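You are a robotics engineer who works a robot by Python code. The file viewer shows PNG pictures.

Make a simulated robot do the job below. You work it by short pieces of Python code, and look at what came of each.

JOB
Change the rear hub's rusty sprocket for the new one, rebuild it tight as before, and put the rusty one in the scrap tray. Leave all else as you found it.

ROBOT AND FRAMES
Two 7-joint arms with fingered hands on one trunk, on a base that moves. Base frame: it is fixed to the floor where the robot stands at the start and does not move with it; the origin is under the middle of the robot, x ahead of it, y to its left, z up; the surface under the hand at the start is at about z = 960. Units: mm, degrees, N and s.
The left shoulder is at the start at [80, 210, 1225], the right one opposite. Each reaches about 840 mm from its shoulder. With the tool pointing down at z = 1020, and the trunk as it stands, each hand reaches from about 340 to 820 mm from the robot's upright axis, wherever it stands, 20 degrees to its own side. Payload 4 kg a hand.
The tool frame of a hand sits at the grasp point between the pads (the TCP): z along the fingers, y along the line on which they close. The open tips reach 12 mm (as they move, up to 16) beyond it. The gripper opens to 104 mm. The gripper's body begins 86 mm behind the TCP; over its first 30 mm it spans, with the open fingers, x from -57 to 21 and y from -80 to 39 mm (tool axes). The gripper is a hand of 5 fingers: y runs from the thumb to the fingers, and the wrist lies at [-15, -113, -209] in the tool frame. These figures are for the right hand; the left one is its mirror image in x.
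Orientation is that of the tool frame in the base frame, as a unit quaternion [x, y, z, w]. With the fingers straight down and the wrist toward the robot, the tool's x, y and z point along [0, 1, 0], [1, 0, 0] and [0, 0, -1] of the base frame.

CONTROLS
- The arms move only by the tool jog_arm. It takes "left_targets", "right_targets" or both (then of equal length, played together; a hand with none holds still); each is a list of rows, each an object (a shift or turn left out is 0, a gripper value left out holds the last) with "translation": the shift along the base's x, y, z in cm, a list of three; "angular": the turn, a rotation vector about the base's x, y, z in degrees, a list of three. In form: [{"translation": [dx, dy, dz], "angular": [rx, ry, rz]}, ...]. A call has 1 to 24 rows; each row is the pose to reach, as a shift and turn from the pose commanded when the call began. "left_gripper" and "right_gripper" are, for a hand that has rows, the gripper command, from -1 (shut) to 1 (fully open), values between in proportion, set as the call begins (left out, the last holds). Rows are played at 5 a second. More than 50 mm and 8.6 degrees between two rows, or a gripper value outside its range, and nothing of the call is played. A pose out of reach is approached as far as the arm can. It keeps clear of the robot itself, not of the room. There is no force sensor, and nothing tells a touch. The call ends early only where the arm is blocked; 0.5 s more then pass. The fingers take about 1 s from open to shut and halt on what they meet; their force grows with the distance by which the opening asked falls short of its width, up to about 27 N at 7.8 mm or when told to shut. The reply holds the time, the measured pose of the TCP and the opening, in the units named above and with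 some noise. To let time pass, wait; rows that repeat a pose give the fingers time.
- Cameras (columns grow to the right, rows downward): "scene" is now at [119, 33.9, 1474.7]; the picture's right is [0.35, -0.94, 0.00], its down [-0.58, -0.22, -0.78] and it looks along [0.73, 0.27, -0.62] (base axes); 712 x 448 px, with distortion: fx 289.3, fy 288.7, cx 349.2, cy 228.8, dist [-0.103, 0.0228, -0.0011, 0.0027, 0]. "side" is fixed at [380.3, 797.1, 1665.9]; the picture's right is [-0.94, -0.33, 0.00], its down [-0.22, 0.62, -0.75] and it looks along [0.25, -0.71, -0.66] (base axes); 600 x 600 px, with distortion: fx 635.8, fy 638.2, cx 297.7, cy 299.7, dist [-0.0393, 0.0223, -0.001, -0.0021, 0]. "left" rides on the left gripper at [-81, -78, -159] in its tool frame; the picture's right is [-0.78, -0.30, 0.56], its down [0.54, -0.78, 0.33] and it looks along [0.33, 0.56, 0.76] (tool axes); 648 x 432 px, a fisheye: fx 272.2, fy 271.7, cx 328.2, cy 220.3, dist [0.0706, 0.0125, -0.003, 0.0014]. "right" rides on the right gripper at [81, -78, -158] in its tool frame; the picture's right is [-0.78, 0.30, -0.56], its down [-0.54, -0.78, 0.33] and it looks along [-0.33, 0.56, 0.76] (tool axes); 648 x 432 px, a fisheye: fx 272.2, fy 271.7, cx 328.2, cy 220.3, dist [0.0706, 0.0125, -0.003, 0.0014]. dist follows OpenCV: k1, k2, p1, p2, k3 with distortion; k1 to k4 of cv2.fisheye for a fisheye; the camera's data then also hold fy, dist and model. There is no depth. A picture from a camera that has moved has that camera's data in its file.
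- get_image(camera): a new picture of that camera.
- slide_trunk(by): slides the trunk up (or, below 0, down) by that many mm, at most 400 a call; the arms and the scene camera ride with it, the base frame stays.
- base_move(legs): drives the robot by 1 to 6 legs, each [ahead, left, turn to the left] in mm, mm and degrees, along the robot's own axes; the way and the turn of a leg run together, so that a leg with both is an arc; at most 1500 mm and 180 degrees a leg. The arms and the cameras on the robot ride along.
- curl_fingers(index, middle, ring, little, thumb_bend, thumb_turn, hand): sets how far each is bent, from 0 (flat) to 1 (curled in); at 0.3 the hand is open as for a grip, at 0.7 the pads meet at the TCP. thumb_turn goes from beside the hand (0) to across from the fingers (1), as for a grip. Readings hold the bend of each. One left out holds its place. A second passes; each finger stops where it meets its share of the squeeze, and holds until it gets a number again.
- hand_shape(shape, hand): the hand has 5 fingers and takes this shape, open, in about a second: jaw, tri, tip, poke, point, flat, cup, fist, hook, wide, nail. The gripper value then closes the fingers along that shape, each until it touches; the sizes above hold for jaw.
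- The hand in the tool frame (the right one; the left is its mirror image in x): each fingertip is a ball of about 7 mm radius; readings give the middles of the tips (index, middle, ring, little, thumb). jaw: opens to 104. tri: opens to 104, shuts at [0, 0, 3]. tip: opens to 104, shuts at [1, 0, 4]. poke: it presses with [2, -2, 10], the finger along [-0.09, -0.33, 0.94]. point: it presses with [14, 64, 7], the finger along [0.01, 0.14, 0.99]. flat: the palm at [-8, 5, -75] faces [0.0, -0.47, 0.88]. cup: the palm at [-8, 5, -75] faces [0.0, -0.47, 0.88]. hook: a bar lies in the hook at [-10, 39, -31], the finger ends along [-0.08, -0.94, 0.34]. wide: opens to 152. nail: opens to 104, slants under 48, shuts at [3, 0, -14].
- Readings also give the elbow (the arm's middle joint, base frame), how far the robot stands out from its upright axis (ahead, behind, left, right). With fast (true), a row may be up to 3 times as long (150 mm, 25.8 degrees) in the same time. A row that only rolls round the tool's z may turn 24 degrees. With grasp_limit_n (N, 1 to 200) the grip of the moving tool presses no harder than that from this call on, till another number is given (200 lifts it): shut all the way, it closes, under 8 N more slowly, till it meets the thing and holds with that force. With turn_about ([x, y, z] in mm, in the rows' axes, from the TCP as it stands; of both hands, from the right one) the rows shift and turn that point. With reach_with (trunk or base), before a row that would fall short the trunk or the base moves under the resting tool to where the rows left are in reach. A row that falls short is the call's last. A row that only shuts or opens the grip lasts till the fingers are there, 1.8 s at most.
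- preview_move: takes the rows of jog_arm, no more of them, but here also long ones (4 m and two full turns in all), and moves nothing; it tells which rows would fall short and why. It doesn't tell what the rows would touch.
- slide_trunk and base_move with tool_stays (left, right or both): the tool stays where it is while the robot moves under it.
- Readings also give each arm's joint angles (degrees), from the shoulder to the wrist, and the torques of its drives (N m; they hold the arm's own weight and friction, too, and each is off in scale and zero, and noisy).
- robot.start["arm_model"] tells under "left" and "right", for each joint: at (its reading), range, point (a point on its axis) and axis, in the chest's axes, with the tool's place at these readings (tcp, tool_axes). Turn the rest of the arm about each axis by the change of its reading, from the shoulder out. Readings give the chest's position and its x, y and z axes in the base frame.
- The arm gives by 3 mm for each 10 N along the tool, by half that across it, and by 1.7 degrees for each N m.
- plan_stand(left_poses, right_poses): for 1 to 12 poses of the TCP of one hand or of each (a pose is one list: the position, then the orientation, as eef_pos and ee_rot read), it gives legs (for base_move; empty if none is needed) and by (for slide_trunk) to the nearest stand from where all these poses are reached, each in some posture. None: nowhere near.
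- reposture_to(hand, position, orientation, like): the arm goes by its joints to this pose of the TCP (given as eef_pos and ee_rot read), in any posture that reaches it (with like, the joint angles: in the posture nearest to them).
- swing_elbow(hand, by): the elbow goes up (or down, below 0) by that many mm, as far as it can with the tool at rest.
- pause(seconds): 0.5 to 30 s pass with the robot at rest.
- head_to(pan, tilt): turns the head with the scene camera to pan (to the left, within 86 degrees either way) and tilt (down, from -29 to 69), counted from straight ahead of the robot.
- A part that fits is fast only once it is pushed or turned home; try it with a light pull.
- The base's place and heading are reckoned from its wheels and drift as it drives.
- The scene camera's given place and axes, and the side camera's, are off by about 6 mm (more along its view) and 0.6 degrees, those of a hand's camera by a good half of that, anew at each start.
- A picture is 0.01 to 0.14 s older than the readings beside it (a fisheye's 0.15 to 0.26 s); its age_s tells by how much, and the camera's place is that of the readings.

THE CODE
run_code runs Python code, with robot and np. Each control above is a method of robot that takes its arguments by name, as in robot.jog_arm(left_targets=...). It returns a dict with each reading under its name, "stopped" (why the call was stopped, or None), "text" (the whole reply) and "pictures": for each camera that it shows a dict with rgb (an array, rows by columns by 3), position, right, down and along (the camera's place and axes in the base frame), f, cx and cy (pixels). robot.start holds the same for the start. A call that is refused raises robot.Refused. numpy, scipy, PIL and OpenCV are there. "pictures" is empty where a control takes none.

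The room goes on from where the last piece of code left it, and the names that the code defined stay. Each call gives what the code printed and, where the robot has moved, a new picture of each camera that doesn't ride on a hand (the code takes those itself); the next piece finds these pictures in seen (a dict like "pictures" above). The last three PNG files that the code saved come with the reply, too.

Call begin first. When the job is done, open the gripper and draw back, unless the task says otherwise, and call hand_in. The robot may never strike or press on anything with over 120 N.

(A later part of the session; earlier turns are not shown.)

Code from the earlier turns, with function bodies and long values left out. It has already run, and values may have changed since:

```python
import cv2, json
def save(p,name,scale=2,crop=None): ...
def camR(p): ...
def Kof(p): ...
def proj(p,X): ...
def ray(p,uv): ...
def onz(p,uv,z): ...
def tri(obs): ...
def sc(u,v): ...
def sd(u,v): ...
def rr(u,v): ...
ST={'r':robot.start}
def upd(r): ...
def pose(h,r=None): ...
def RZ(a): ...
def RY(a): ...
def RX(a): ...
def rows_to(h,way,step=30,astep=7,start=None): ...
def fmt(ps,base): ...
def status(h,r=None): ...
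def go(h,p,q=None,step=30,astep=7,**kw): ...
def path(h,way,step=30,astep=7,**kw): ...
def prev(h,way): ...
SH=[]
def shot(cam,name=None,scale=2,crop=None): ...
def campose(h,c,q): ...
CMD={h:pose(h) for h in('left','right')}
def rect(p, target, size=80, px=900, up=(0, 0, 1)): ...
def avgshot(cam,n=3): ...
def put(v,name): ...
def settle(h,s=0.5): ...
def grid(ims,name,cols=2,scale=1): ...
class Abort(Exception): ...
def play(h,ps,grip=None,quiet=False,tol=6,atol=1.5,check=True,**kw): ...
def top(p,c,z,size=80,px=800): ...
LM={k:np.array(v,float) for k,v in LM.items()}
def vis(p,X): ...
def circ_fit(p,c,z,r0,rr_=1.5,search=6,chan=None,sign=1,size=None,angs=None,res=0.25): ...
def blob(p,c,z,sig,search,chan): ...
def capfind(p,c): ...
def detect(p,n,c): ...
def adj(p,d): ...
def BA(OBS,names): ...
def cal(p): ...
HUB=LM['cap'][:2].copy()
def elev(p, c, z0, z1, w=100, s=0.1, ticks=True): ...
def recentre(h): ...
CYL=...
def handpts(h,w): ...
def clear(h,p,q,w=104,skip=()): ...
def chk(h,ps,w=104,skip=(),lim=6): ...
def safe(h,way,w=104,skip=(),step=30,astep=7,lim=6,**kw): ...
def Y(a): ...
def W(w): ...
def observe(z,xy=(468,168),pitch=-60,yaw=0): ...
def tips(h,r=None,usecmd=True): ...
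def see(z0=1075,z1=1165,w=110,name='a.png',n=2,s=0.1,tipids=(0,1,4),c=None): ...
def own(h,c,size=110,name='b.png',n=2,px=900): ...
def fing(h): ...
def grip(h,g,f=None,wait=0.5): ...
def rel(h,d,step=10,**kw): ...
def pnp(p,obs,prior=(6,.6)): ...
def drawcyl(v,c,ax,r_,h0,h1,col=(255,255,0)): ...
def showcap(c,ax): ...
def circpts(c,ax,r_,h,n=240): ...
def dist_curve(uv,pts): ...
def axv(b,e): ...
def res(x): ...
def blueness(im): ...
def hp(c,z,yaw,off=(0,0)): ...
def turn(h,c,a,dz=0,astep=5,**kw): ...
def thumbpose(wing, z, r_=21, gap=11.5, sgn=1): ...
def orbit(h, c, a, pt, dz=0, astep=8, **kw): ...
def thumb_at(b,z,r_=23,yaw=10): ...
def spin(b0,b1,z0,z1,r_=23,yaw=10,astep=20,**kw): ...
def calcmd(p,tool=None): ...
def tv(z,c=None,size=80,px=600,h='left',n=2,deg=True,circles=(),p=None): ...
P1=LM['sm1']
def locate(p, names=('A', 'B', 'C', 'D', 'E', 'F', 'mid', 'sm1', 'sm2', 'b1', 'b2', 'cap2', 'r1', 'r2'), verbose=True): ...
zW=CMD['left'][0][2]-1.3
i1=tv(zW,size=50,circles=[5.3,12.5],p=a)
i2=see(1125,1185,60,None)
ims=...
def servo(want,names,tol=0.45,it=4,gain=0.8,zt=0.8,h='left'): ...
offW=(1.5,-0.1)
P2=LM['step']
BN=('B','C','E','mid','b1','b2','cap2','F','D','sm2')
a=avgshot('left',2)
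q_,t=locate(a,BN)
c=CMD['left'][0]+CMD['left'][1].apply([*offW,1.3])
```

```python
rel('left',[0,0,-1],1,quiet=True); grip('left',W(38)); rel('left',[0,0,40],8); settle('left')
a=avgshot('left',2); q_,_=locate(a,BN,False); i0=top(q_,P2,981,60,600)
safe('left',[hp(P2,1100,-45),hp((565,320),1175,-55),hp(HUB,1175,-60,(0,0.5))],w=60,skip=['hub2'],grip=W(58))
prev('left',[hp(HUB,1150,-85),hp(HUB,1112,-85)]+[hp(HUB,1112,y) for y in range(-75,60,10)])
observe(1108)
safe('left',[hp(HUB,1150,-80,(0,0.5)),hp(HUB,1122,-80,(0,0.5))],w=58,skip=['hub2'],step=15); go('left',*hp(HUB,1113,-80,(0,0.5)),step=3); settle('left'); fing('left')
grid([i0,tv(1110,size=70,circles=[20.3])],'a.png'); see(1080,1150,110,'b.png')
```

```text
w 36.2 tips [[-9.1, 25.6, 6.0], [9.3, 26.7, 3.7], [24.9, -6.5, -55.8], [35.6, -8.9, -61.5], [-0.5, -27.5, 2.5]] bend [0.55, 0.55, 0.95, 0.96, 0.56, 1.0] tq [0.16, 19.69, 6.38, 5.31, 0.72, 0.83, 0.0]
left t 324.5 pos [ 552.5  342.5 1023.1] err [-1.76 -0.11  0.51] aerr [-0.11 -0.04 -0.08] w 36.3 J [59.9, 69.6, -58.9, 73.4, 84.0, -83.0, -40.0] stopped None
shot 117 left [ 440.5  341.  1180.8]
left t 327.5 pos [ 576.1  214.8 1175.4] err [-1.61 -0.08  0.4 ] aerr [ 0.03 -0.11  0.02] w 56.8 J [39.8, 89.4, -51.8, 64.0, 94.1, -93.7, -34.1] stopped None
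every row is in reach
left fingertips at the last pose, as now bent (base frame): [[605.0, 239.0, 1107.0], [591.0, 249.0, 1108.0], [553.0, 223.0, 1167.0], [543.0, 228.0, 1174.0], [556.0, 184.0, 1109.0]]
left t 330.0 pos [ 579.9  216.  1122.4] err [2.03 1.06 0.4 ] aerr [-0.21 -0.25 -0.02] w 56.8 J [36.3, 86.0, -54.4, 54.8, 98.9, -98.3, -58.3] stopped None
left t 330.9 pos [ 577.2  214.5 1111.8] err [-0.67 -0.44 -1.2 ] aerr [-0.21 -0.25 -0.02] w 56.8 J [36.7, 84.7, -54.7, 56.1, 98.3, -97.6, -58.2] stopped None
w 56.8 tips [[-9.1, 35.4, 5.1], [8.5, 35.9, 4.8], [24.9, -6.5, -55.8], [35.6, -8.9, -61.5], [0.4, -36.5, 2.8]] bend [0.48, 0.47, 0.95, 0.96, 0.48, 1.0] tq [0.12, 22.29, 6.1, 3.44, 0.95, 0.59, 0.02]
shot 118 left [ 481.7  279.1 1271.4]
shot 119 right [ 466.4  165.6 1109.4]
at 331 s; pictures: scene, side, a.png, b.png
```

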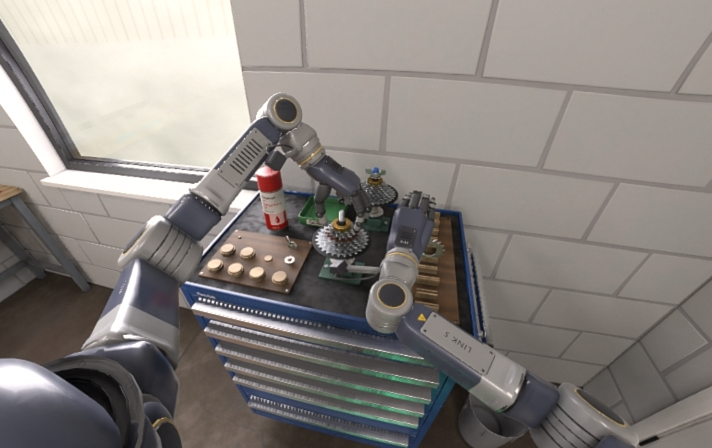

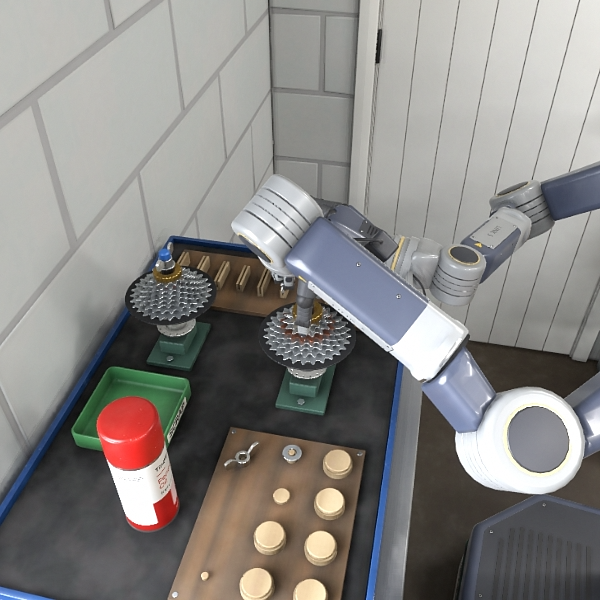

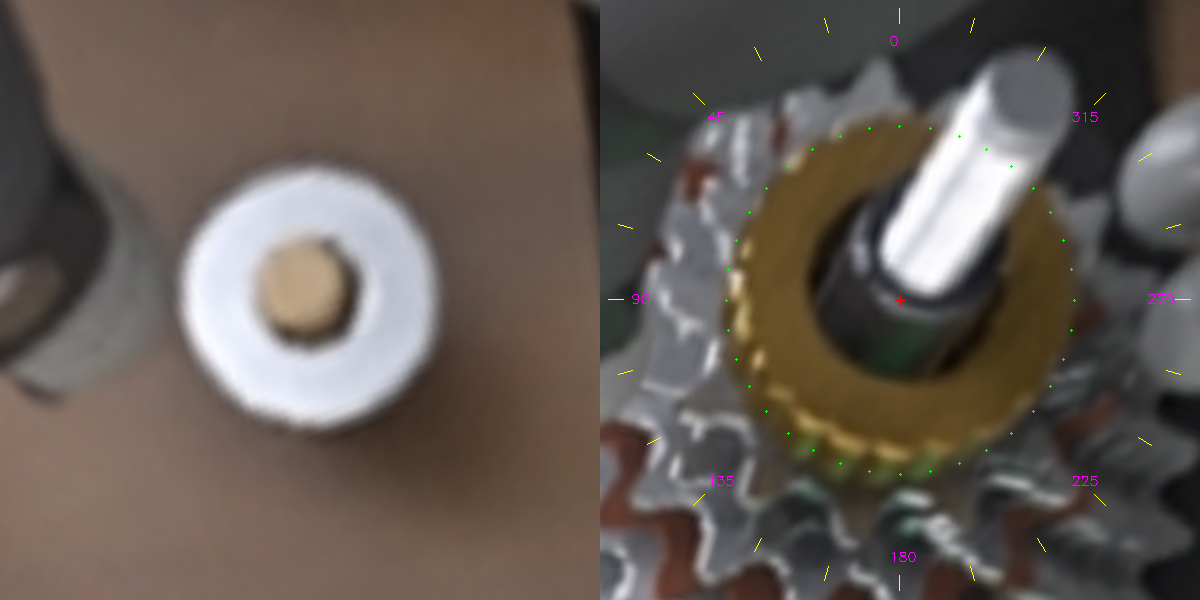

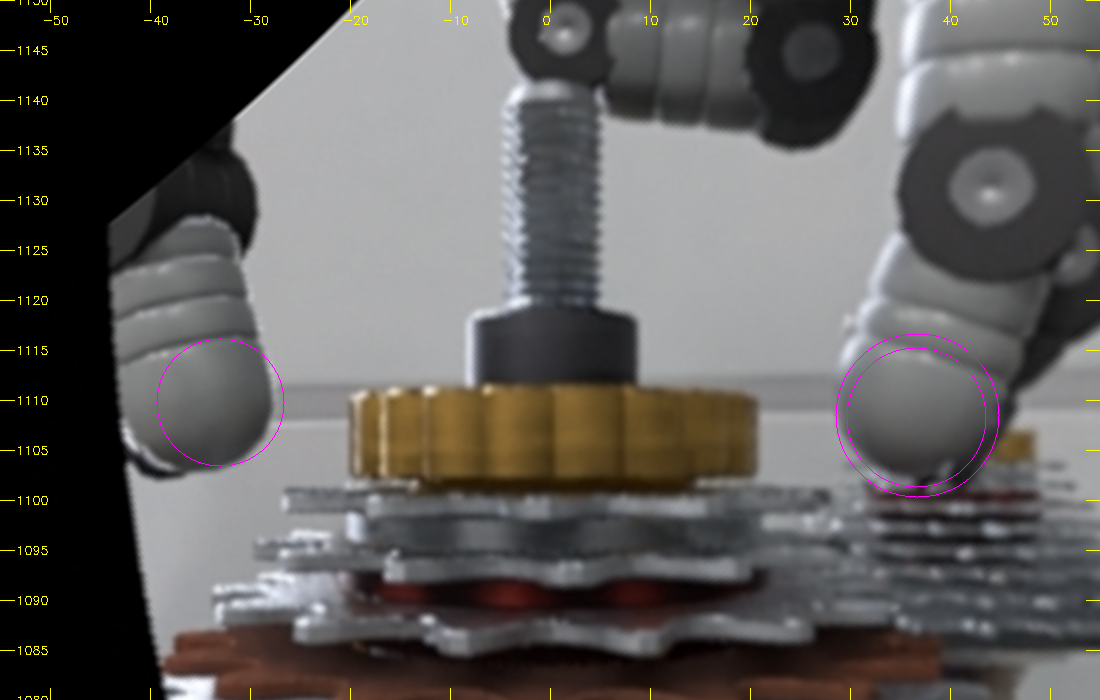

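```python
rel('left',[0,0,-1],1,quiet=True); grip('left',-1,25)
ims=[see(1085,1125,70,None,tipids=())]
for a in(10,10,10,10,10):
    turn('left',HUB,a,astep=3,atol=4); upd(robot.pause(seconds=0.5)); fing('left'); ims.append(see(1085,1125,70,None,tipids=()))
grid(ims,'a.png')
```

```text
w 29.8 tips [[-8.9, 23.9, 4.0], [8.4, 25.2, 3.4], [25.4, -6.4, -65.2], [36.0, -7.3, -69.9], [0.2, -22.9, 2.9]] bend [0.56, 0.57, 1.0, 1.0, 0.58, 1.0] tq [0.75, 22.54, 5.83, 3.17, 0.4, 0.4, -0.05]
shot 120 right [ 466.4  165.3 1109.4]
left t 335.8 pos [ 576.6  214.4 1111.1] err [-1.19 -0.52 -0.9 ] aerr [-0.11 -0.02 -0.77] w 29.0 J [39.5, 83.0, -54.6, 62.4, 95.2, -93.4, -47.9] stopped None
w 29.0 tips [[-10.1, 23.7, 3.7], [8.4, 25.2, 3.4], [25.2, -4.0, -64.8], [36.2, -5.5, -71.3], [2.6, -21.9, 3.2]] bend [0.56, 0.56, 1.0, 1.0, 0.58, 1.0] tq [1.05, 23.13, 7.05, 1.91, -0.29, 1.3, 0.02]
shot 121 right [ 466.2  165.2 1109.5]
left t 337.6 pos [ 576.7  216.  1112. ] err [-1.01  1.12  0.  ] aerr [-0.33 -0.09 -0.93] w 29.0 J [42.4, 82.4, -56.2, 68.5, 92.6, -88.4, -36.8] stopped None
w 29.0 tips [[-8.4, 25.7, 4.6], [7.7, 25.0, 3.0], [25.2, -4.0, -64.8], [36.2, -5.5, -71.3], [1.3, -22.3, 3.6]] bend [0.56, 0.56, 1.0, 1.0, 0.58, 1.0] tq [0.17, 20.9, 6.53, 3.19, 0.6, 0.66, 0.52]
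shot 122 right [ 466.6  165.7 1109.3]
left t 339.5 pos [ 578.4  215.8 1111.2] err [ 0.76  0.97 -0.8 ] aerr [-0.28 -0.23 -0.12] w 28.3 J [44.5, 81.8, -57.0, 74.5, 87.5, -84.8, -24.1] stopped None
w 28.5 tips [[-8.4, 25.7, 4.6], [9.9, 24.6, 3.5], [25.2, -4.0, -64.8], [36.2, -5.5, -71.3], [-4.3, -21.7, 2.2]] bend [0.55, 0.57, 1.0, 1.0, 0.58, 0.99] tq [0.24, 19.44, 6.49, 3.85, 0.83, 0.08, 0.17]
shot 123 right [ 466.8  165.4 1109.2]
left t 341.4 pos [ 577.1  213.9 1112.3] err [-0.48 -0.87  0.3 ] aerr [-0.21 -0.35 -0.2 ] w 29.8 J [45.9, 81.3, -58.2, 79.7, 81.9, -82.4, -11.6] stopped None
w 29.8 tips [[-9.8, 23.4, 4.2], [8.3, 25.4, 3.6], [26.1, -4.5, -65.7], [36.2, -5.5, -71.3], [1.3, -21.8, 2.8]] bend [0.56, 0.56, 1.0, 1.0, 0.58, 1.0] tq [0.85, 19.28, 6.46, 1.05, -0.86, 0.95, -0.16]
shot 124 right [ 466.1  165.2 1109.6]
left t 343.0 pos [ 575.5  213.  1111.4] err [-2.03 -1.7  -0.6 ] aerr [-0.18 -0.37 -0.77] w 28.9 J [47.3, 82.3, -60.4, 84.2, 77.2, -80.7, 1.0] stopped None
w 29.0 tips [[-12.1, 23.3, 3.7], [8.7, 26.1, 4.8], [26.1, -4.5, -65.7], [36.2, -5.5, -71.3], [0.6, -22.7, 3.1]] bend [0.57, 0.56, 1.0, 1.0, 0.58, 1.0] tq [1.61, 18.46, 6.01, 0.43, -0.94, 0.09, 0.01]
shot 125 right [ 466.6  165.  1109.6]
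at 344 s; pictures: scene, side, a.png
```

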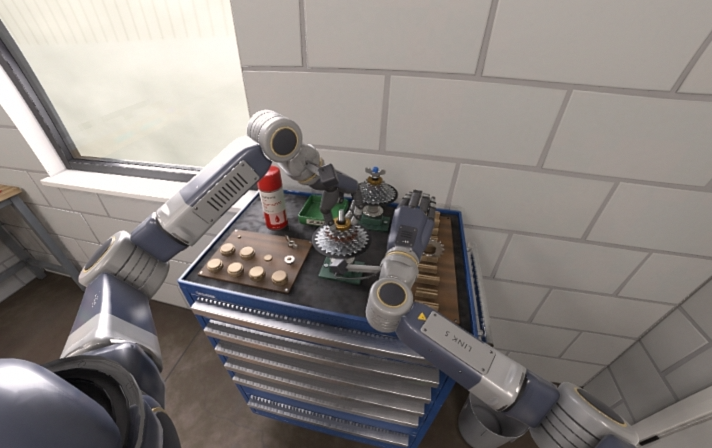

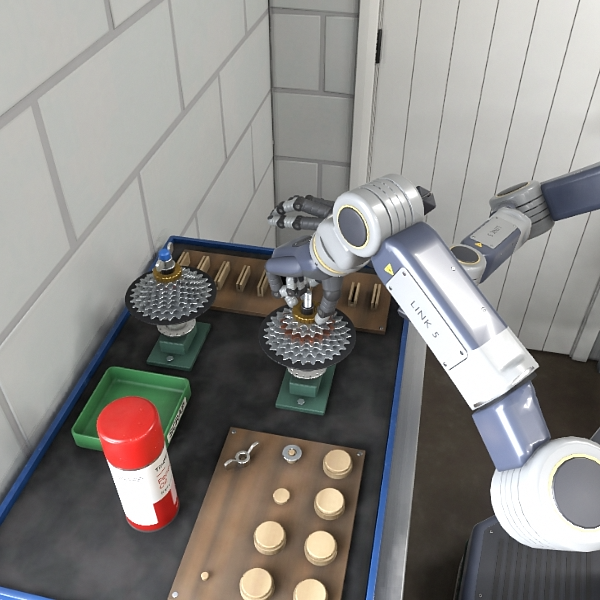

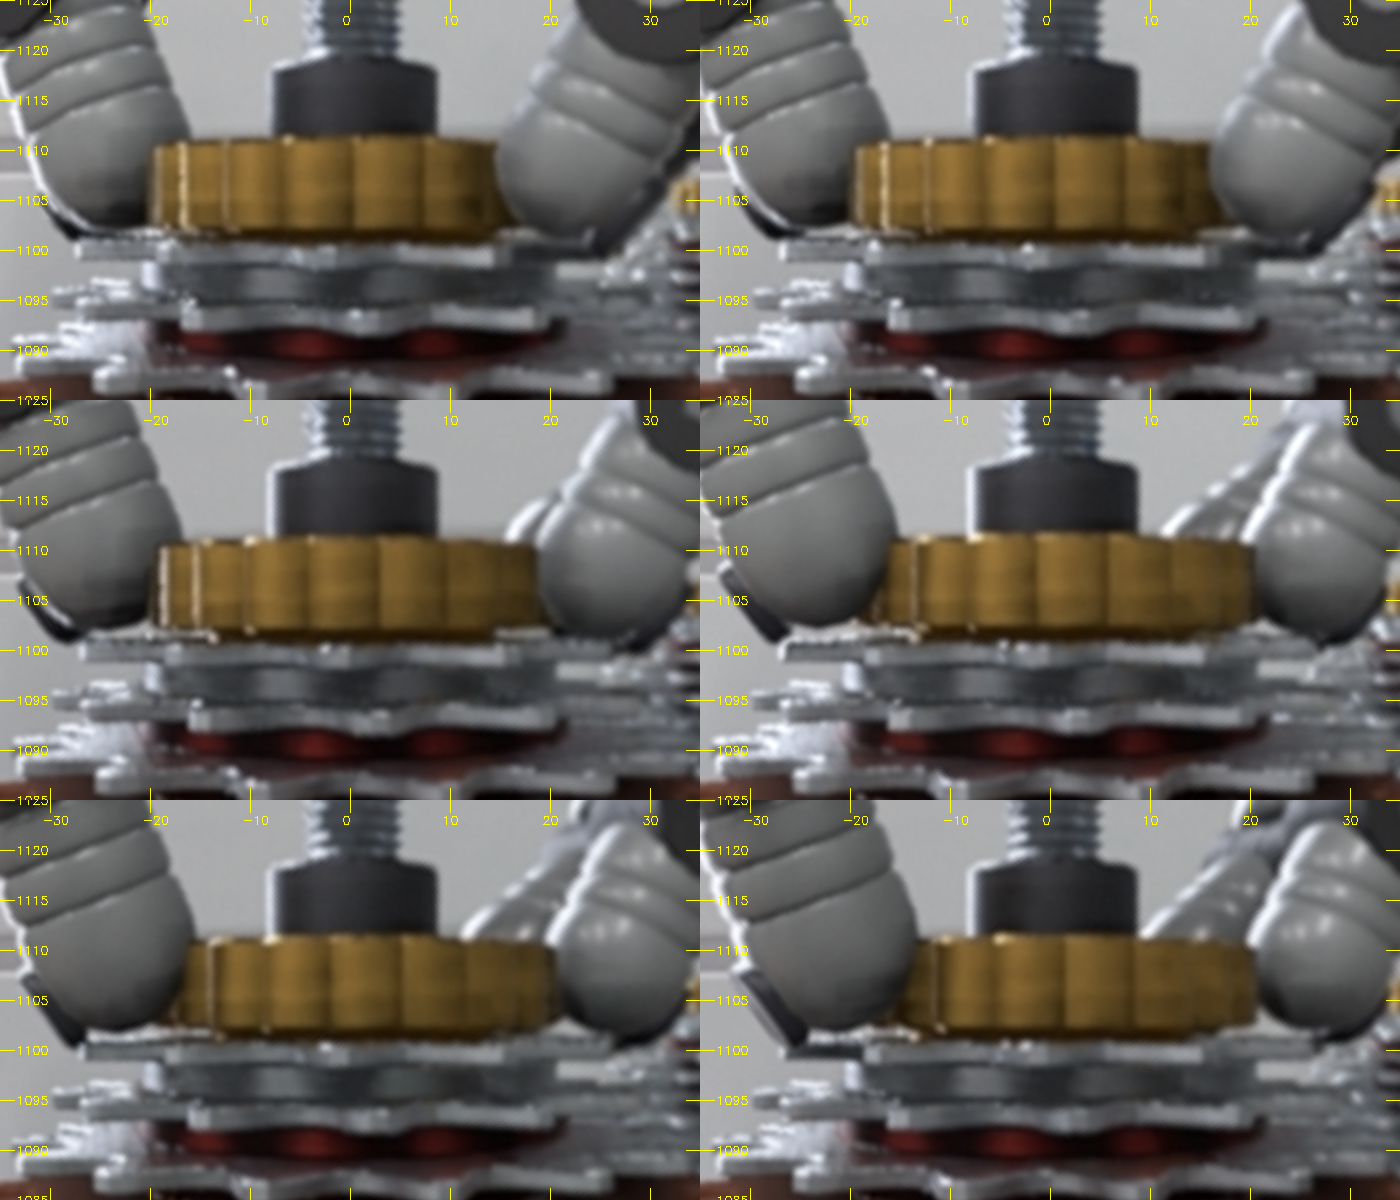

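```python
turn('left',HUB,75,dz=0.8,astep=6,atol=4); upd(robot.pause(seconds=0.5)); fing('left')
def stroke(z,y0=-80,y1=45,f=14,dz=0.35,wopen=56,pull=0):
    grip_('left',W(wopen))
    path('left',[hp(HUB,z+2,y0,(0,.5))] if False else [hp(HUB,z+2,y,(0,.5)) for y in np.linspace(yaw_now(),y0,6)],astep=8.4,quiet=True)
    go('left',*hp(HUB,z,y0,(0,.5)),quiet=True); grip_('left',-1,f)
    turn('left',HUB,y1-y0,dz=dz,astep=8,atol=4); upd(robot.pause(seconds=0.5))
def grip_(h,g,f=None):
    kw={} if f is None else dict(grasp_limit_n=f)
    play(h,[CMD[h]]*2,grip=g,quiet=True,check=False,**kw); upd(robot.pause(seconds=0.5))
def yaw_now(h='left'):
    v=CMD[h][1].apply([0,1,0]); return np.degrees(np.arctan2(v[1],v[0]))
ims=[see(1090,1130,70,None,tipids=())]; ZL=1113; TOT=115
for k in range(3):
    stroke(ZL); ZL+=0.35; TOT+=125; fing('left'); ims.append(see(1090,1130,70,None,tipids=()))
grid(ims,'a.png')
```

```text
TROUBLE None [] err [ 8.39 -2.    1.2 ] 1.0777061008359492
Traceback (most recent call last):
  File "code59", line 2, in <module>
    turn('left',HUB,75,dz=0.8,astep=6,atol=4); upd(robot.pause(seconds=0.5)); fing('left')
    ~~~~^^^^^^^^^^^^^^^^^^^^^^^^^^^^^^^^^^^^^
  File "code38", line 5, in turn
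    return play(h,ps,**kw)
  File "code12", line 21, in play
    raise Abort('move off')
Abort: move off
at 347 s; pictures: scene, side
```

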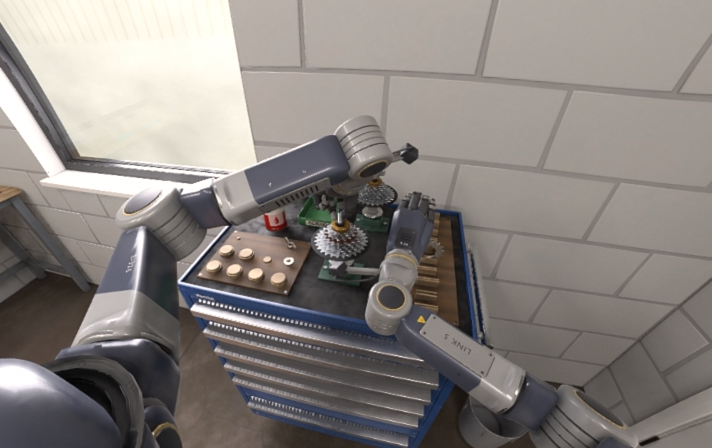

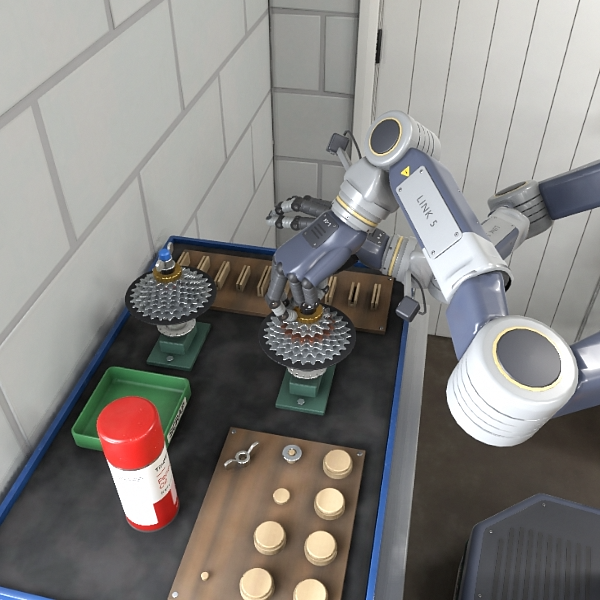

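```python
upd(robot.pause(seconds=0.5)); status('left'); fing('left')
i1=see(1085,1145,90,None); a=avgshot('left',2)
grid([i1,top(cal(a),HUB,1110,90,600)],'a.png')
```

```text
left t 349.1 pos [ 585.9  212.1 1114.2] err [ 8.29 -2.    1.4 ] aerr [ 0.12 -0.92  0.33] w 16.9 J [32.0, 93.7, -74.6, 84.2, 52.6, -106.6, 87.1] stopped None
w 16.9 tips [[-9.5, 15.2, 3.3], [7.1, 20.3, 3.6], [26.1, -4.5, -65.7], [36.2, -5.5, -71.3], [-7.0, 7.1, -5.2]] bend [0.64, 0.6, 1.0, 1.0, 0.77, 1.0] tq [0.86, 16.68, 4.6, 4.05, 2.45, -4.13, -0.93]
shot 126 right [ 469.5  165.3 1109.2]
shot 127 left [ 584.8  100.3 1272.4]
at 351 s; pictures: scene, side, a.png
```

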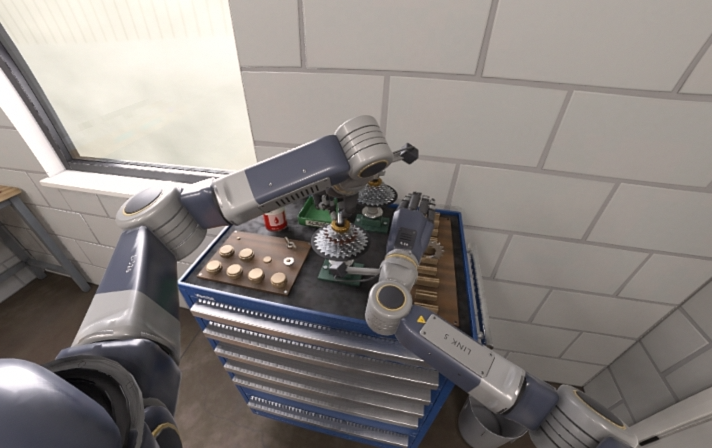

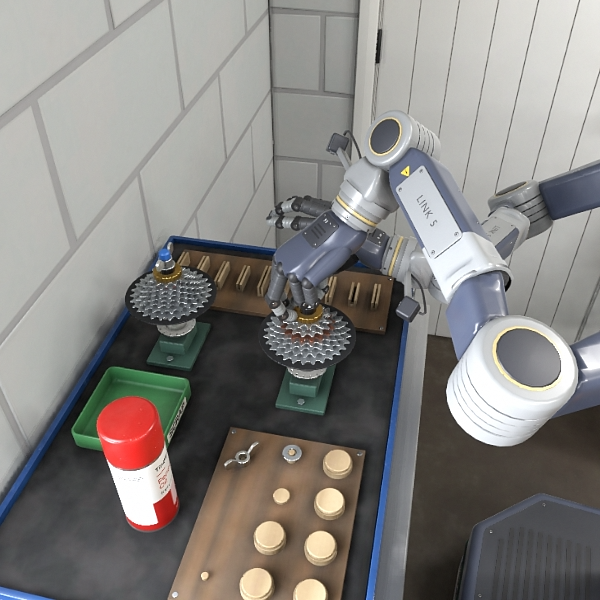

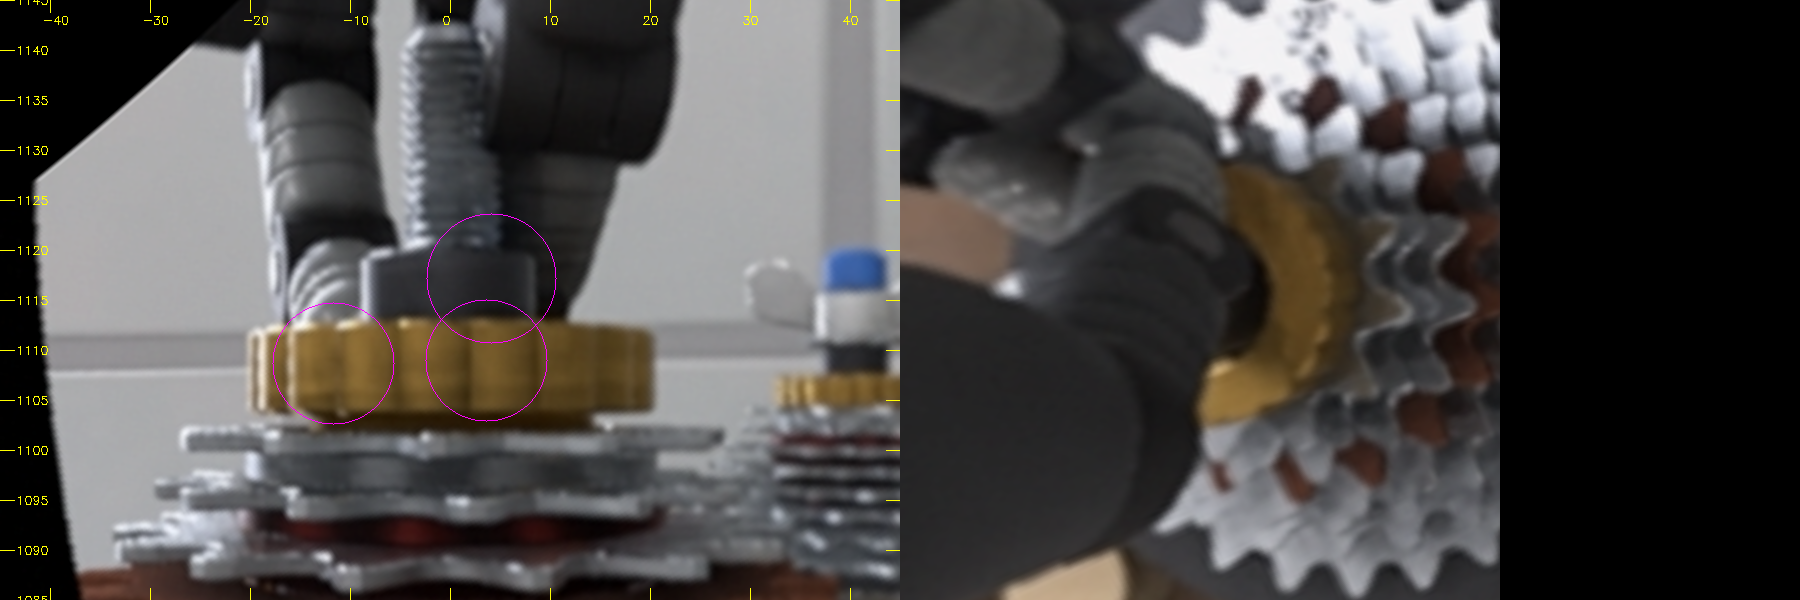

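```python
p,q=pose('left')
play('left',[(CMD['left'][0]+(p-CMD['left'][0])*t,CMD['left'][1]) for t in(.4,.8,1.2,1.2,1.2)],grasp_limit_n=3,tol=12); fing('left')
rel('left',[0,0,45],5,tol=12); fing('left'); grip('left',W(58))
go('left',*hp(HUB,1160,-60,(0,.5)))
see(1085,1145,90,'a.png')
```

```text
left t 354.1 pos [ 590.3  214.  1116. ] err [2.74 2.3  1.52] aerr [-0.16 -0.68  0.48] w 15.1 J [31.3, 97.8, -77.9, 80.9, 57.2, -103.8, 87.4] stopped None
w 15.1 tips [[-8.3, 10.8, 4.0], [9.5, 17.5, 4.1], [24.8, -5.6, -62.6], [36.4, -6.9, -67.8], [-4.7, -0.9, -2.3]] bend [0.67, 0.63, 1.0, 1.0, 0.79, 1.0] tq [-0.73, 15.63, 4.66, 2.61, 1.45, -0.81, -0.38]
left t 356.4 pos [ 587.3  211.3 1159.7] err [-0.26 -0.4   0.22] aerr [-0.11  0.04  0.08] w 0.1 J [30.9, 104.7, -77.8, 77.6, 63.8, -104.5, 85.0] stopped None
w 0.1 tips [[-8.9, 4.8, 4.0], [8.3, 9.2, 3.7], [25.7, -6.5, -54.0], [36.0, -8.2, -62.0], [-0.2, -6.9, 3.0]] bend [0.7, 0.68, 0.95, 0.96, 0.7, 1.0] tq [0.1, 19.06, 6.29, -0.6, -1.03, 0.25, -0.02]
w 60.2 tips [[-9.1, 35.2, 4.7], [9.1, 36.2, 4.3], [25.2, -6.5, -56.0], [36.0, -8.2, -62.0], [0.3, -36.7, 3.0]] bend [0.47, 0.48, 0.95, 0.96, 0.46, 1.0] tq [0.19, 19.86, 6.59, -0.65, -1.0, 0.19, 0.01]
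left t 361.7 pos [ 577.8  215.  1160.5] err [0.09 0.12 0.5 ] aerr [-0.3  -0.2   0.02] w 60.2 J [42.5, 90.4, -58.1, 65.5, 99.0, -88.8, -34.8] stopped None
shot 128 right [ 467.7  166.1 1110.8]
at 362 s; pictures: scene, side, a.png
```

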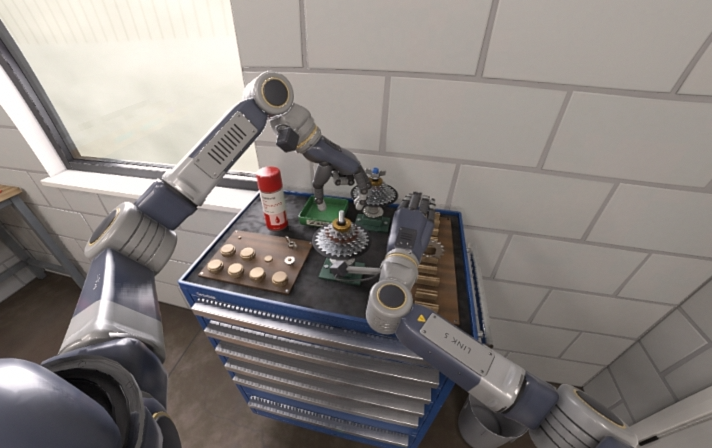

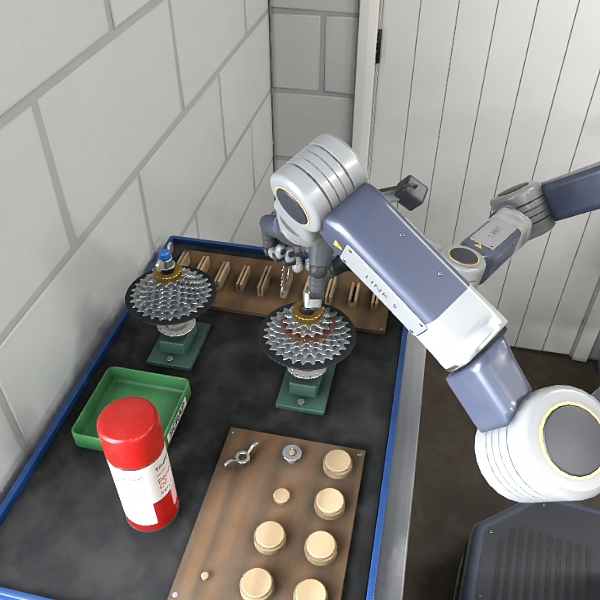

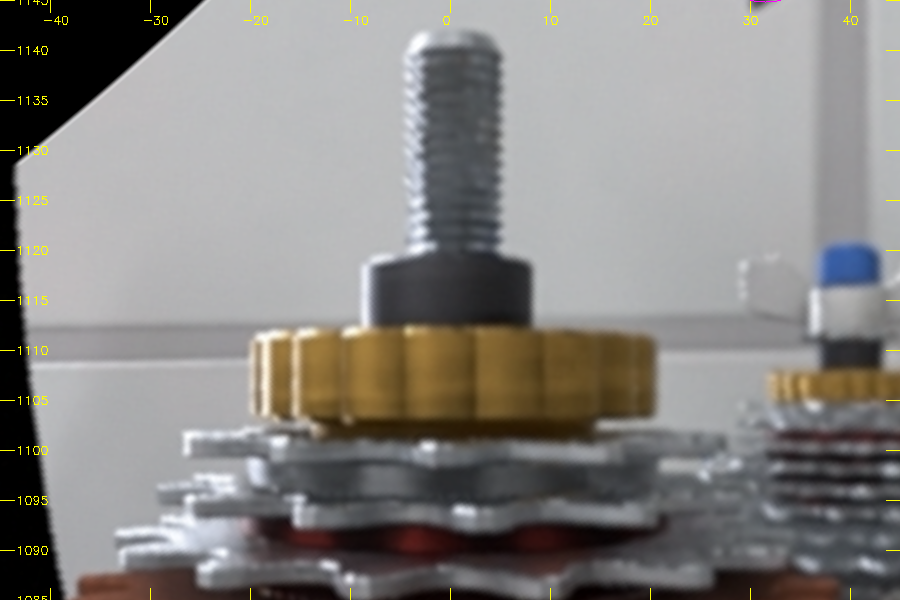

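```python
def grip_(h,g,f=None):
    kw={} if f is None else dict(grasp_limit_n=f)
    play(h,[CMD[h]]*2,grip=g,quiet=True,check=False,**kw); upd(robot.pause(seconds=0.5))
def yaw_now(h='left'):
    v=CMD[h][1].apply([0,1,0]); return np.degrees(np.arctan2(v[1],v[0]))
def wd(h='left'): return ST['r'][h+'_width']
def stroke(z,y0=-80,y1=40,f=10,dz=0.5,wopen=58,wmin=26,nseg=3,astep=7,off=(0,.5),mid=None):
    grip_('left',W(wopen))
    zz=CMD['left'][0][2]
    path('left',[hp(HUB,max(z+3,zz),y,off) for y in np.linspace(yaw_now(),y0,6)]+[hp(HUB,z+3,y0,off)],astep=8.4,quiet=True)
    go('left',*hp(HUB,z,y0,off),step=1.5,quiet=True); grip_('left',-1,f)
    if mid: mid()
    for k in range(nseg):
        turn('left',HUB,(y1-y0)/nseg,dz=dz/nseg,astep=astep,atol=4,quiet=True)
        r=ST['r']; print('  yaw %.0f'%yaw_now(),'w',wd(),'err',pose('left')[0]-CMD['left'][0],'thumb',r['left_fingertips'][4],'tq',r['left_joint torques'][4:])
        if wd()<wmin: raise Abort('grip slipped')
    upd(robot.pause(seconds=0.5))
ims=[]
stroke(1112,mid=lambda:ims.append(see(1090,1130,70,None))); ims.append(see(1090,1130,70,None,tipids=()))
grid(ims,'a.png')
```

```text
shot 129 right [ 466.8  165.6 1110.3]
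  yaw -40 w 35.0 err [-0.18 -2.17 -0.67] thumb [0.8, -24.7, 2.3] tq [-0.92, 0.54, -0.04]
  yaw 0 w 35.6 err [ 1.44 -1.95 -0.23] thumb [-0.1, -24.7, 2.2] tq [-1.44, -0.68, -0.2]
TROUBLE None [] err [  5.82 -13.93   0.3 ] 2.18322545845653
Traceback (most recent call last):
  File "code62", line 20, in <module>
    stroke(1112,mid=lambda:ims.append(see(1090,1130,70,None))); ims.append(see(1090,1130,70,None,tipids=()))
    ~~~~~~^^^^^^^^^^^^^^^^^^^^^^^^^^^^^^^^^^^^^^^^^^^^^^^^^^^^
  File "code62", line 15, in stroke
    turn('left',HUB,(y1-y0)/nseg,dz=dz/nseg,astep=astep,atol=4,quiet=True)
    ~~~~^^^^^^^^^^^^^^^^^^^^^^^^^^^^^^^^^^^^^^^^^^^^^^^^^^^^^^^^^^^^^^^^^^
  File "code38", line 5, in turn
    return play(h,ps,**kw)
  File "code12", line 21, in play
    raise Abort('move off')
Abort: move off
at 373 s; pictures: scene, side
```

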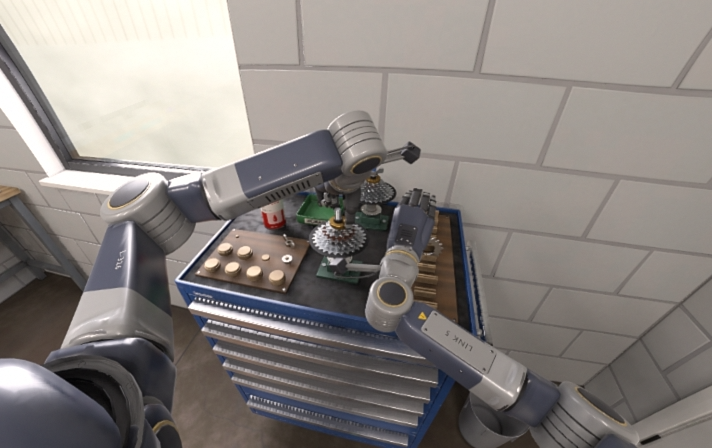

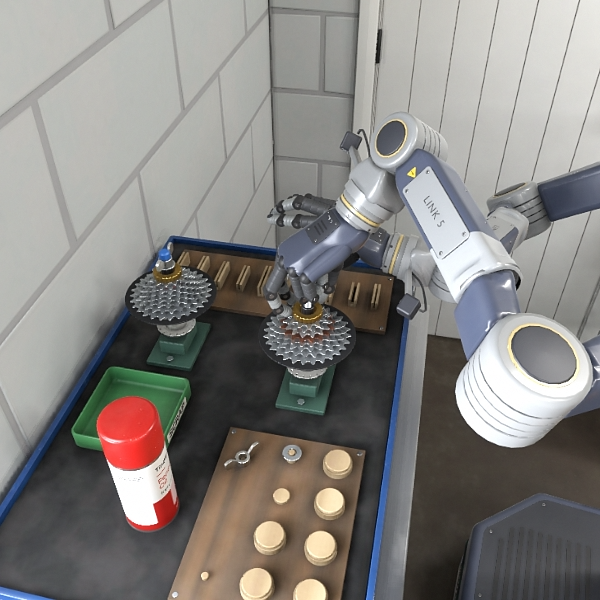

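```python
status('left'); fing('left'); print(ST['r']['text'])
i1=see(1085,1145,90,None); a=avgshot('left',2)
grid([ims[0],i1,top(cal(a),HUB,1110,90,600),rect(cal(shot('side')),[*HUB,1120],110,600)],'a.png')
```

```text
left t 372.7 pos [ 583.4  200.2 1112.8] err [  5.82 -13.93   0.3 ] aerr [-0.7  -0.69 -1.95] w 31.2 J [34.3, 96.5, -75.9, 86.0, 57.5, -101.1, 82.9] stopped None
w 31.2 tips [[-11.5, 16.2, 3.0], [8.2, 32.0, 4.7], [26.3, -5.4, -64.9], [36.8, -5.7, -71.2], [-1.7, -16.9, 1.7]] bend [0.62, 0.51, 1.0, 1.0, 0.6, 1.0] tq [7.15, 18.8, 1.63, -2.08, -1.54, -6.85, -0.77]
t: 372.7
left_eef_pos: [583.4, 200.2, 1112.8]
left_ee_rot: [0.438, 0.899, -0.003, 0.008]
left_width: 31.2
left_shape: tri
left_bend: [0.62, 0.51, 1.0, 1.0, 0.6, 1.0]
left_fingertips: [[-11.5, 16.2, 3.0], [8.2, 32.0, 4.7], [26.3, -5.4, -64.9], [36.8, -5.7, -71.2], [-1.7, -16.9, 1.7]]
left_joint angles: [34.3, 96.5, -75.9, 86.0, 57.5, -101.1, 82.9]
left_joint torques: [7.15, 18.8, 1.63, -2.08, -1.54, -6.85, -0.77]
left_elbow: [316.3, 393.6, 1252.1]
right_eef_pos: [646.7, 80.6, 1097.1]
right_ee_rot: [0.613, 0.613, 0.354, 0.353]
right_width: 103.8
right_shape: jaw
right_bend: [0.3, 0.3, 0.3, 0.3, 0.3, 0.97]
right_fingertips: [[5.0, 57.8, 2.8], [-10.7, 59.2, 3.3], [-28.7, 59.0, 0.5], [-42.9, 56.4, -18.6], [0.2, -58.2, 1.5]]
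right_joint angles: [-2.8, 56.0, -70.9, 78.2, -42.5, -71.2, 83.2]
right_joint torques: [-0.77, 11.71, 2.41, 4.48, -1.01, 0.01, 0.0]
right_elbow: [327.0, -216.9, 1048.1]
left joints allow a turn about the tool's z of: [160.0, -80.0]
trunk travel left (down, up): [-603.0, 237.0]
robot x, y, heading: [-0.4, 0.4, 0.2]
stands out: [689.0, 270.0, 460.0, 283.0]
chest position: [7.9, -3.8, 1222.4]
chest axes: [[1.0, -0.0007, -0.0066], [0.0007, 1.0, 0.0031], [0.0066, -0.0031, 1.0]]
head pan, tilt: [20.7, 38.3]
shot 130 right [ 469.9  162.2 1109. ]
shot 131 left [ 569.7   89.6 1274.1]
shot 132 side [ 380.3  797.1 1665.9]
at 373 s; pictures: a.png
```

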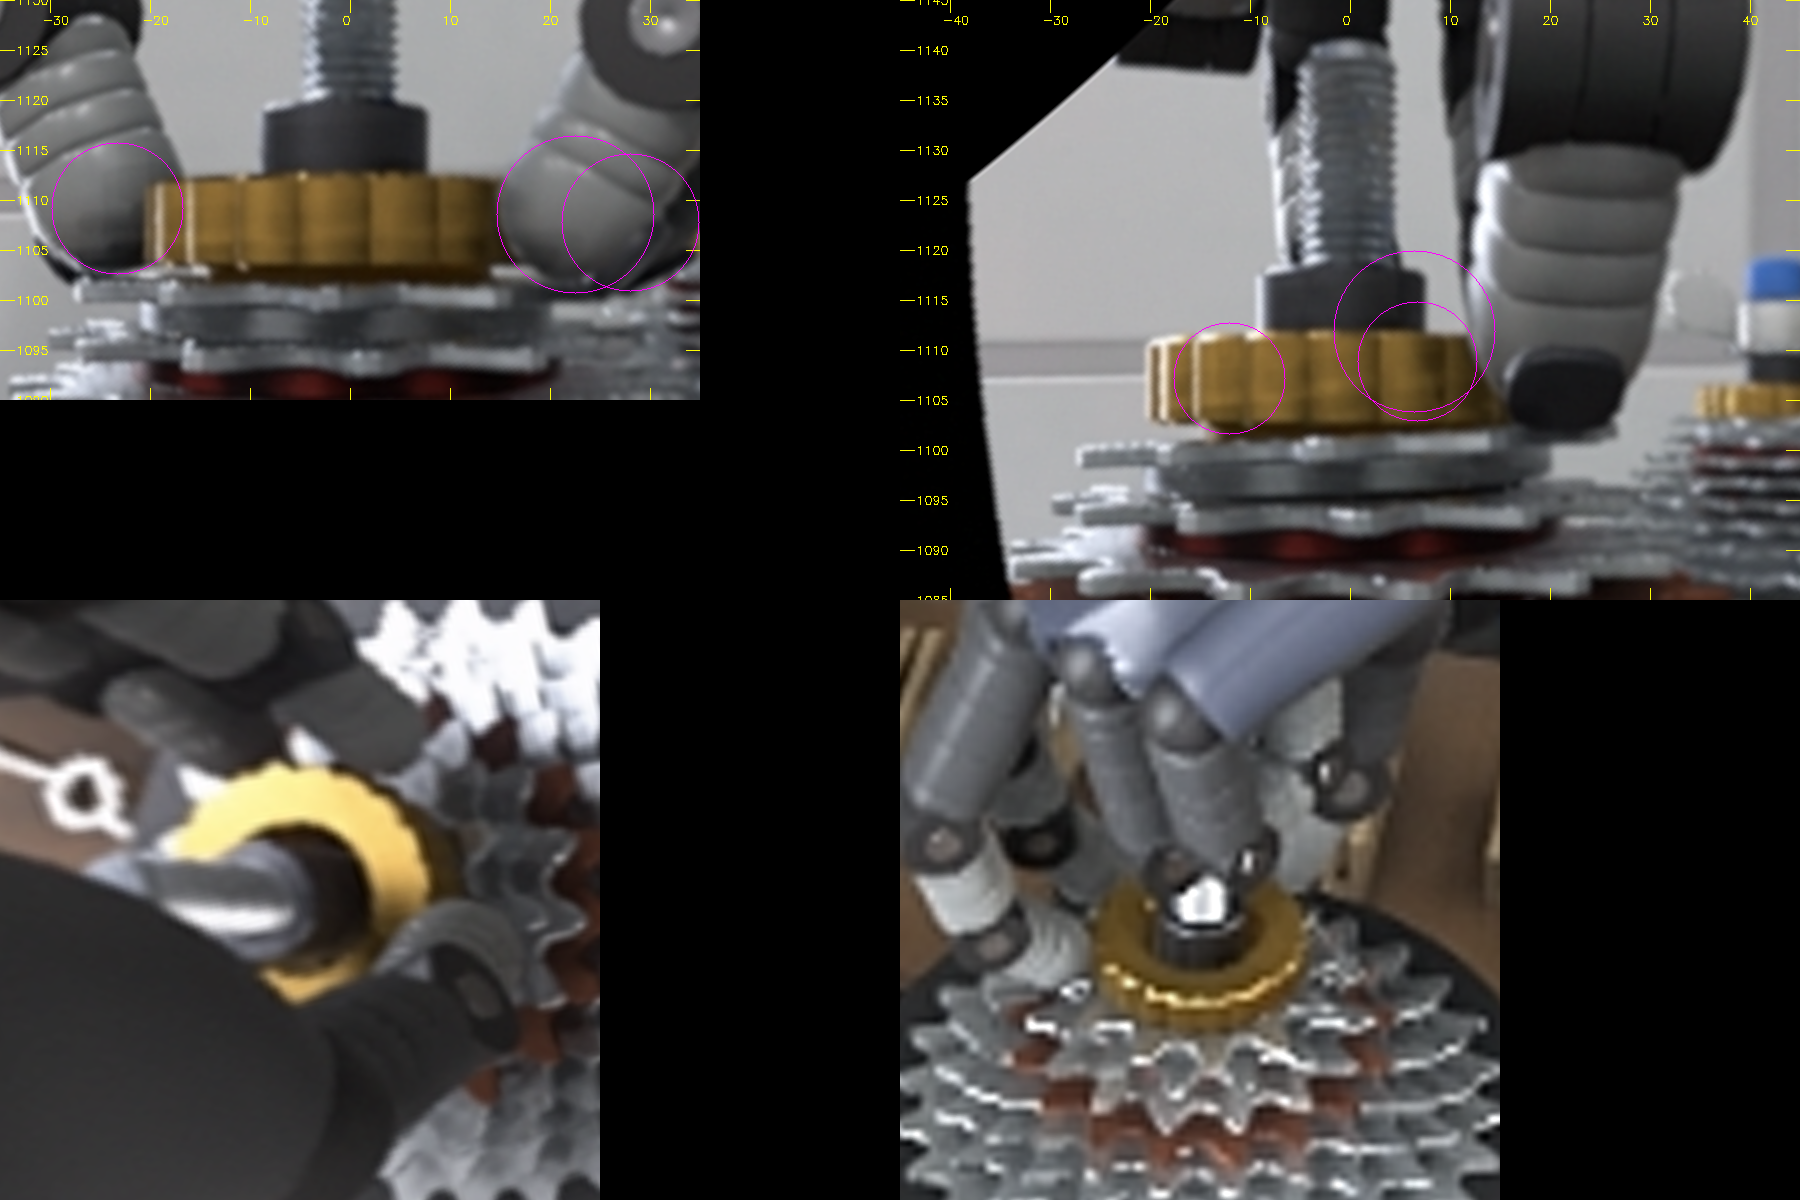

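```python
turn('left',HUB,-35,astep=4,atol=5,tol=14); fing('left')
grip('left',W(60)); rel('left',[0,0,15],3); go('left',*hp(HUB,1128,-60,(0,.5)))
settle('left'); see(1085,1145,90,'a.png')
```

```text
left t 374.9 pos [ 577.8  207.8 1114.3] err [ 0.34 -6.61  1.8 ] aerr [ 0.02 -0.49 -0.38] w 31.7 J [45.3, 93.5, -71.0, 91.0, 65.4, -84.0, 48.3] stopped None
w 31.7 tips [[-8.9, 21.0, 3.7], [8.8, 26.7, 4.4], [26.3, -5.4, -64.9], [36.8, -5.7, -71.2], [-8.5, -18.4, 1.7]] bend [0.59, 0.55, 1.0, 1.0, 0.59, 0.98] tq [4.34, 18.0, 4.59, -3.0, -2.4, -2.26, -0.8]
w 59.4 tips [[-9.1, 36.8, 4.1], [9.6, 37.6, 3.4], [25.5, -6.8, -54.2], [36.5, -8.6, -61.5], [-0.4, -39.1, 3.4]] bend [0.47, 0.47, 0.95, 0.96, 0.47, 0.99] tq [-0.01, 18.41, 7.48, 0.48, -0.72, 0.75, 0.01]
left t 378.5 pos [ 576.1  214.8 1126.9] err [-1.36  0.39 -0.6 ] aerr [ 0.25 -0.23 -0.06] w 59.4 J [45.2, 94.9, -69.4, 89.9, 66.6, -85.9, 47.2] stopped None
left t 380.9 pos [ 577.4  213.7 1128.4] err [-0.31 -1.18  0.4 ] aerr [-0.28  0.16  0.13] w 59.4 J [42.6, 88.0, -57.9, 66.6, 97.2, -88.5, -34.9] stopped None
shot 133 right [ 466.1  165.5 1110.5]
at 381 s; pictures: scene, side, a.png
```

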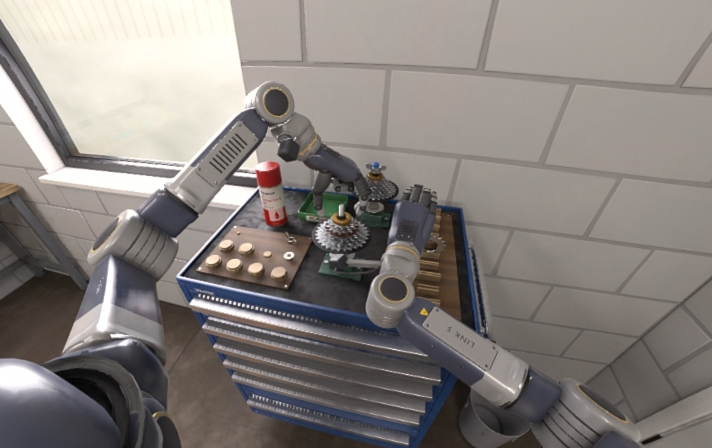

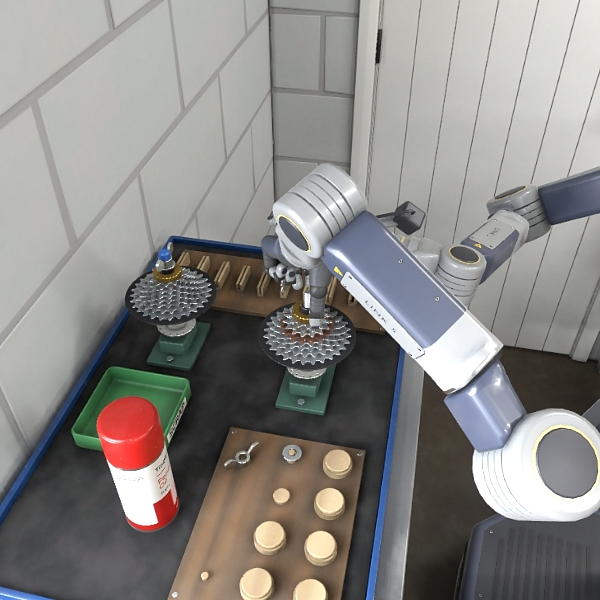

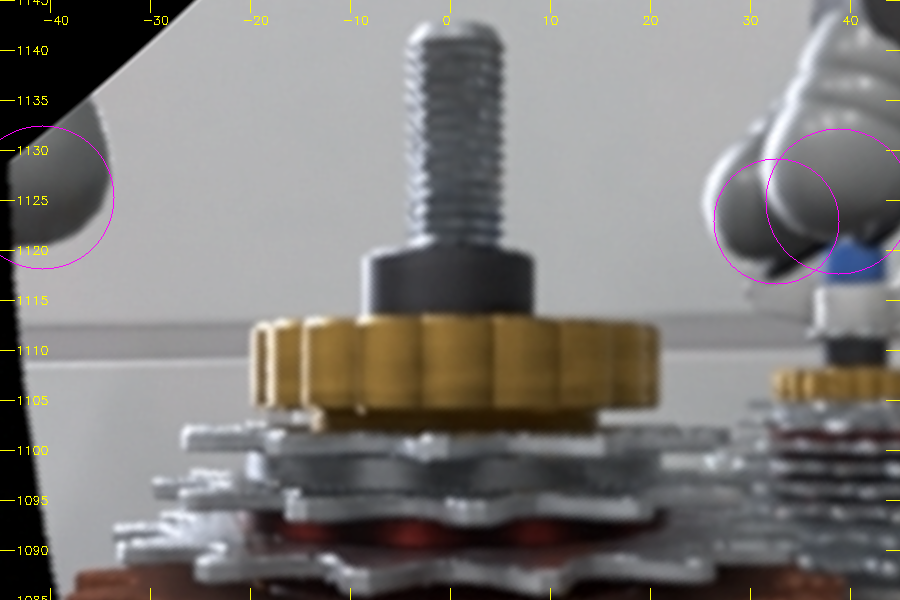

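```python
TILT=-1.2
def hp(c,z,yaw,off=(0,0),tilt=0):
    q=Y(yaw)*RX(tilt); return np.r_[c[0],c[1],z]-q.apply([off[0],off[1],0]),q
def stroke(z,y0=-80,y1=30,f=10,dz=0.8,wopen=58,wmin=27,seg=22,astep=7.5,off=(0,.5),mid=None,etol=4.2,verbose=True,each=None):
    grip_('left',W(wopen))
    zz=CMD['left'][0][2]
    path('left',[hp(HUB,max(z+3,zz),y,off,TILT) for y in np.linspace(yaw_now(),y0,6)]+[hp(HUB,z+3,y0,off,TILT)],astep=8.4,quiet=True)
    go('left',*hp(HUB,z,y0,off,TILT),step=1.5,quiet=True); grip_('left',-1,f)
    if mid: mid()
    nseg=int(np.ceil(abs(y1-y0)/seg))
    for k in range(nseg):
        turn('left',HUB,(y1-y0)/nseg,dz=dz/nseg,astep=astep,atol=4,quiet=True)
        r=ST['r']; e=pose('left')[0]-CMD['left'][0]
        if verbose: print('  yaw %.0f'%yaw_now(),'w',wd(),'err',e,'thumb',r['left_fingertips'][4],'tq',r['left_joint torques'][4:])
        if each: each()
        if wd()<wmin or np.hypot(*e[:2])>etol: raise Abort('grip slipped or caught')
    upd(robot.pause(seconds=0.5))
ims=[]; snap=lambda:ims.append(see(1090,1130,70,None,n=1))
try: stroke(1113.7,mid=snap,each=snap)
finally: grid(ims,'a.png')
```

```text
shot 134 right [ 466.2  165.2 1110.5]
  yaw -58 w 34.1 err [-0.2   0.33  0.85] thumb [1.7, -23.8, 1.5] tq [0.34, 0.74, -0.11]
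shot 135 right [ 466.5  165.2 1110.7]
  yaw -36 w 34.1 err [-0.26  0.26  0.69] thumb [0.3, -24.6, 2.5] tq [-0.29, 0.1, -0.01]
shot 136 right [ 466.8  164.6 1109. ]
  yaw -14 w 33.7 err [ 0.72 -0.87  0.13] thumb [0.3, -24.6, 2.5] tq [-0.84, 0.11, -0.08]
shot 137 right [ 466.8  164.7 1109.2]
  yaw 8 w 33.5 err [ 1.03 -0.58  0.07] thumb [-0.3, -23.3, 3.0] tq [-1.07, -0.4, -0.11]
shot 138 right [ 466.8  164.8 1109.2]
  yaw 30 w 32.0 err [ 1.97 -1.5   0.41] thumb [0.8, -25.0, 2.6] tq [-0.93, -0.45, -0.04]
shot 139 right [ 467.   164.6 1109.5]
at 393 s; pictures: scene, side, a.png
```

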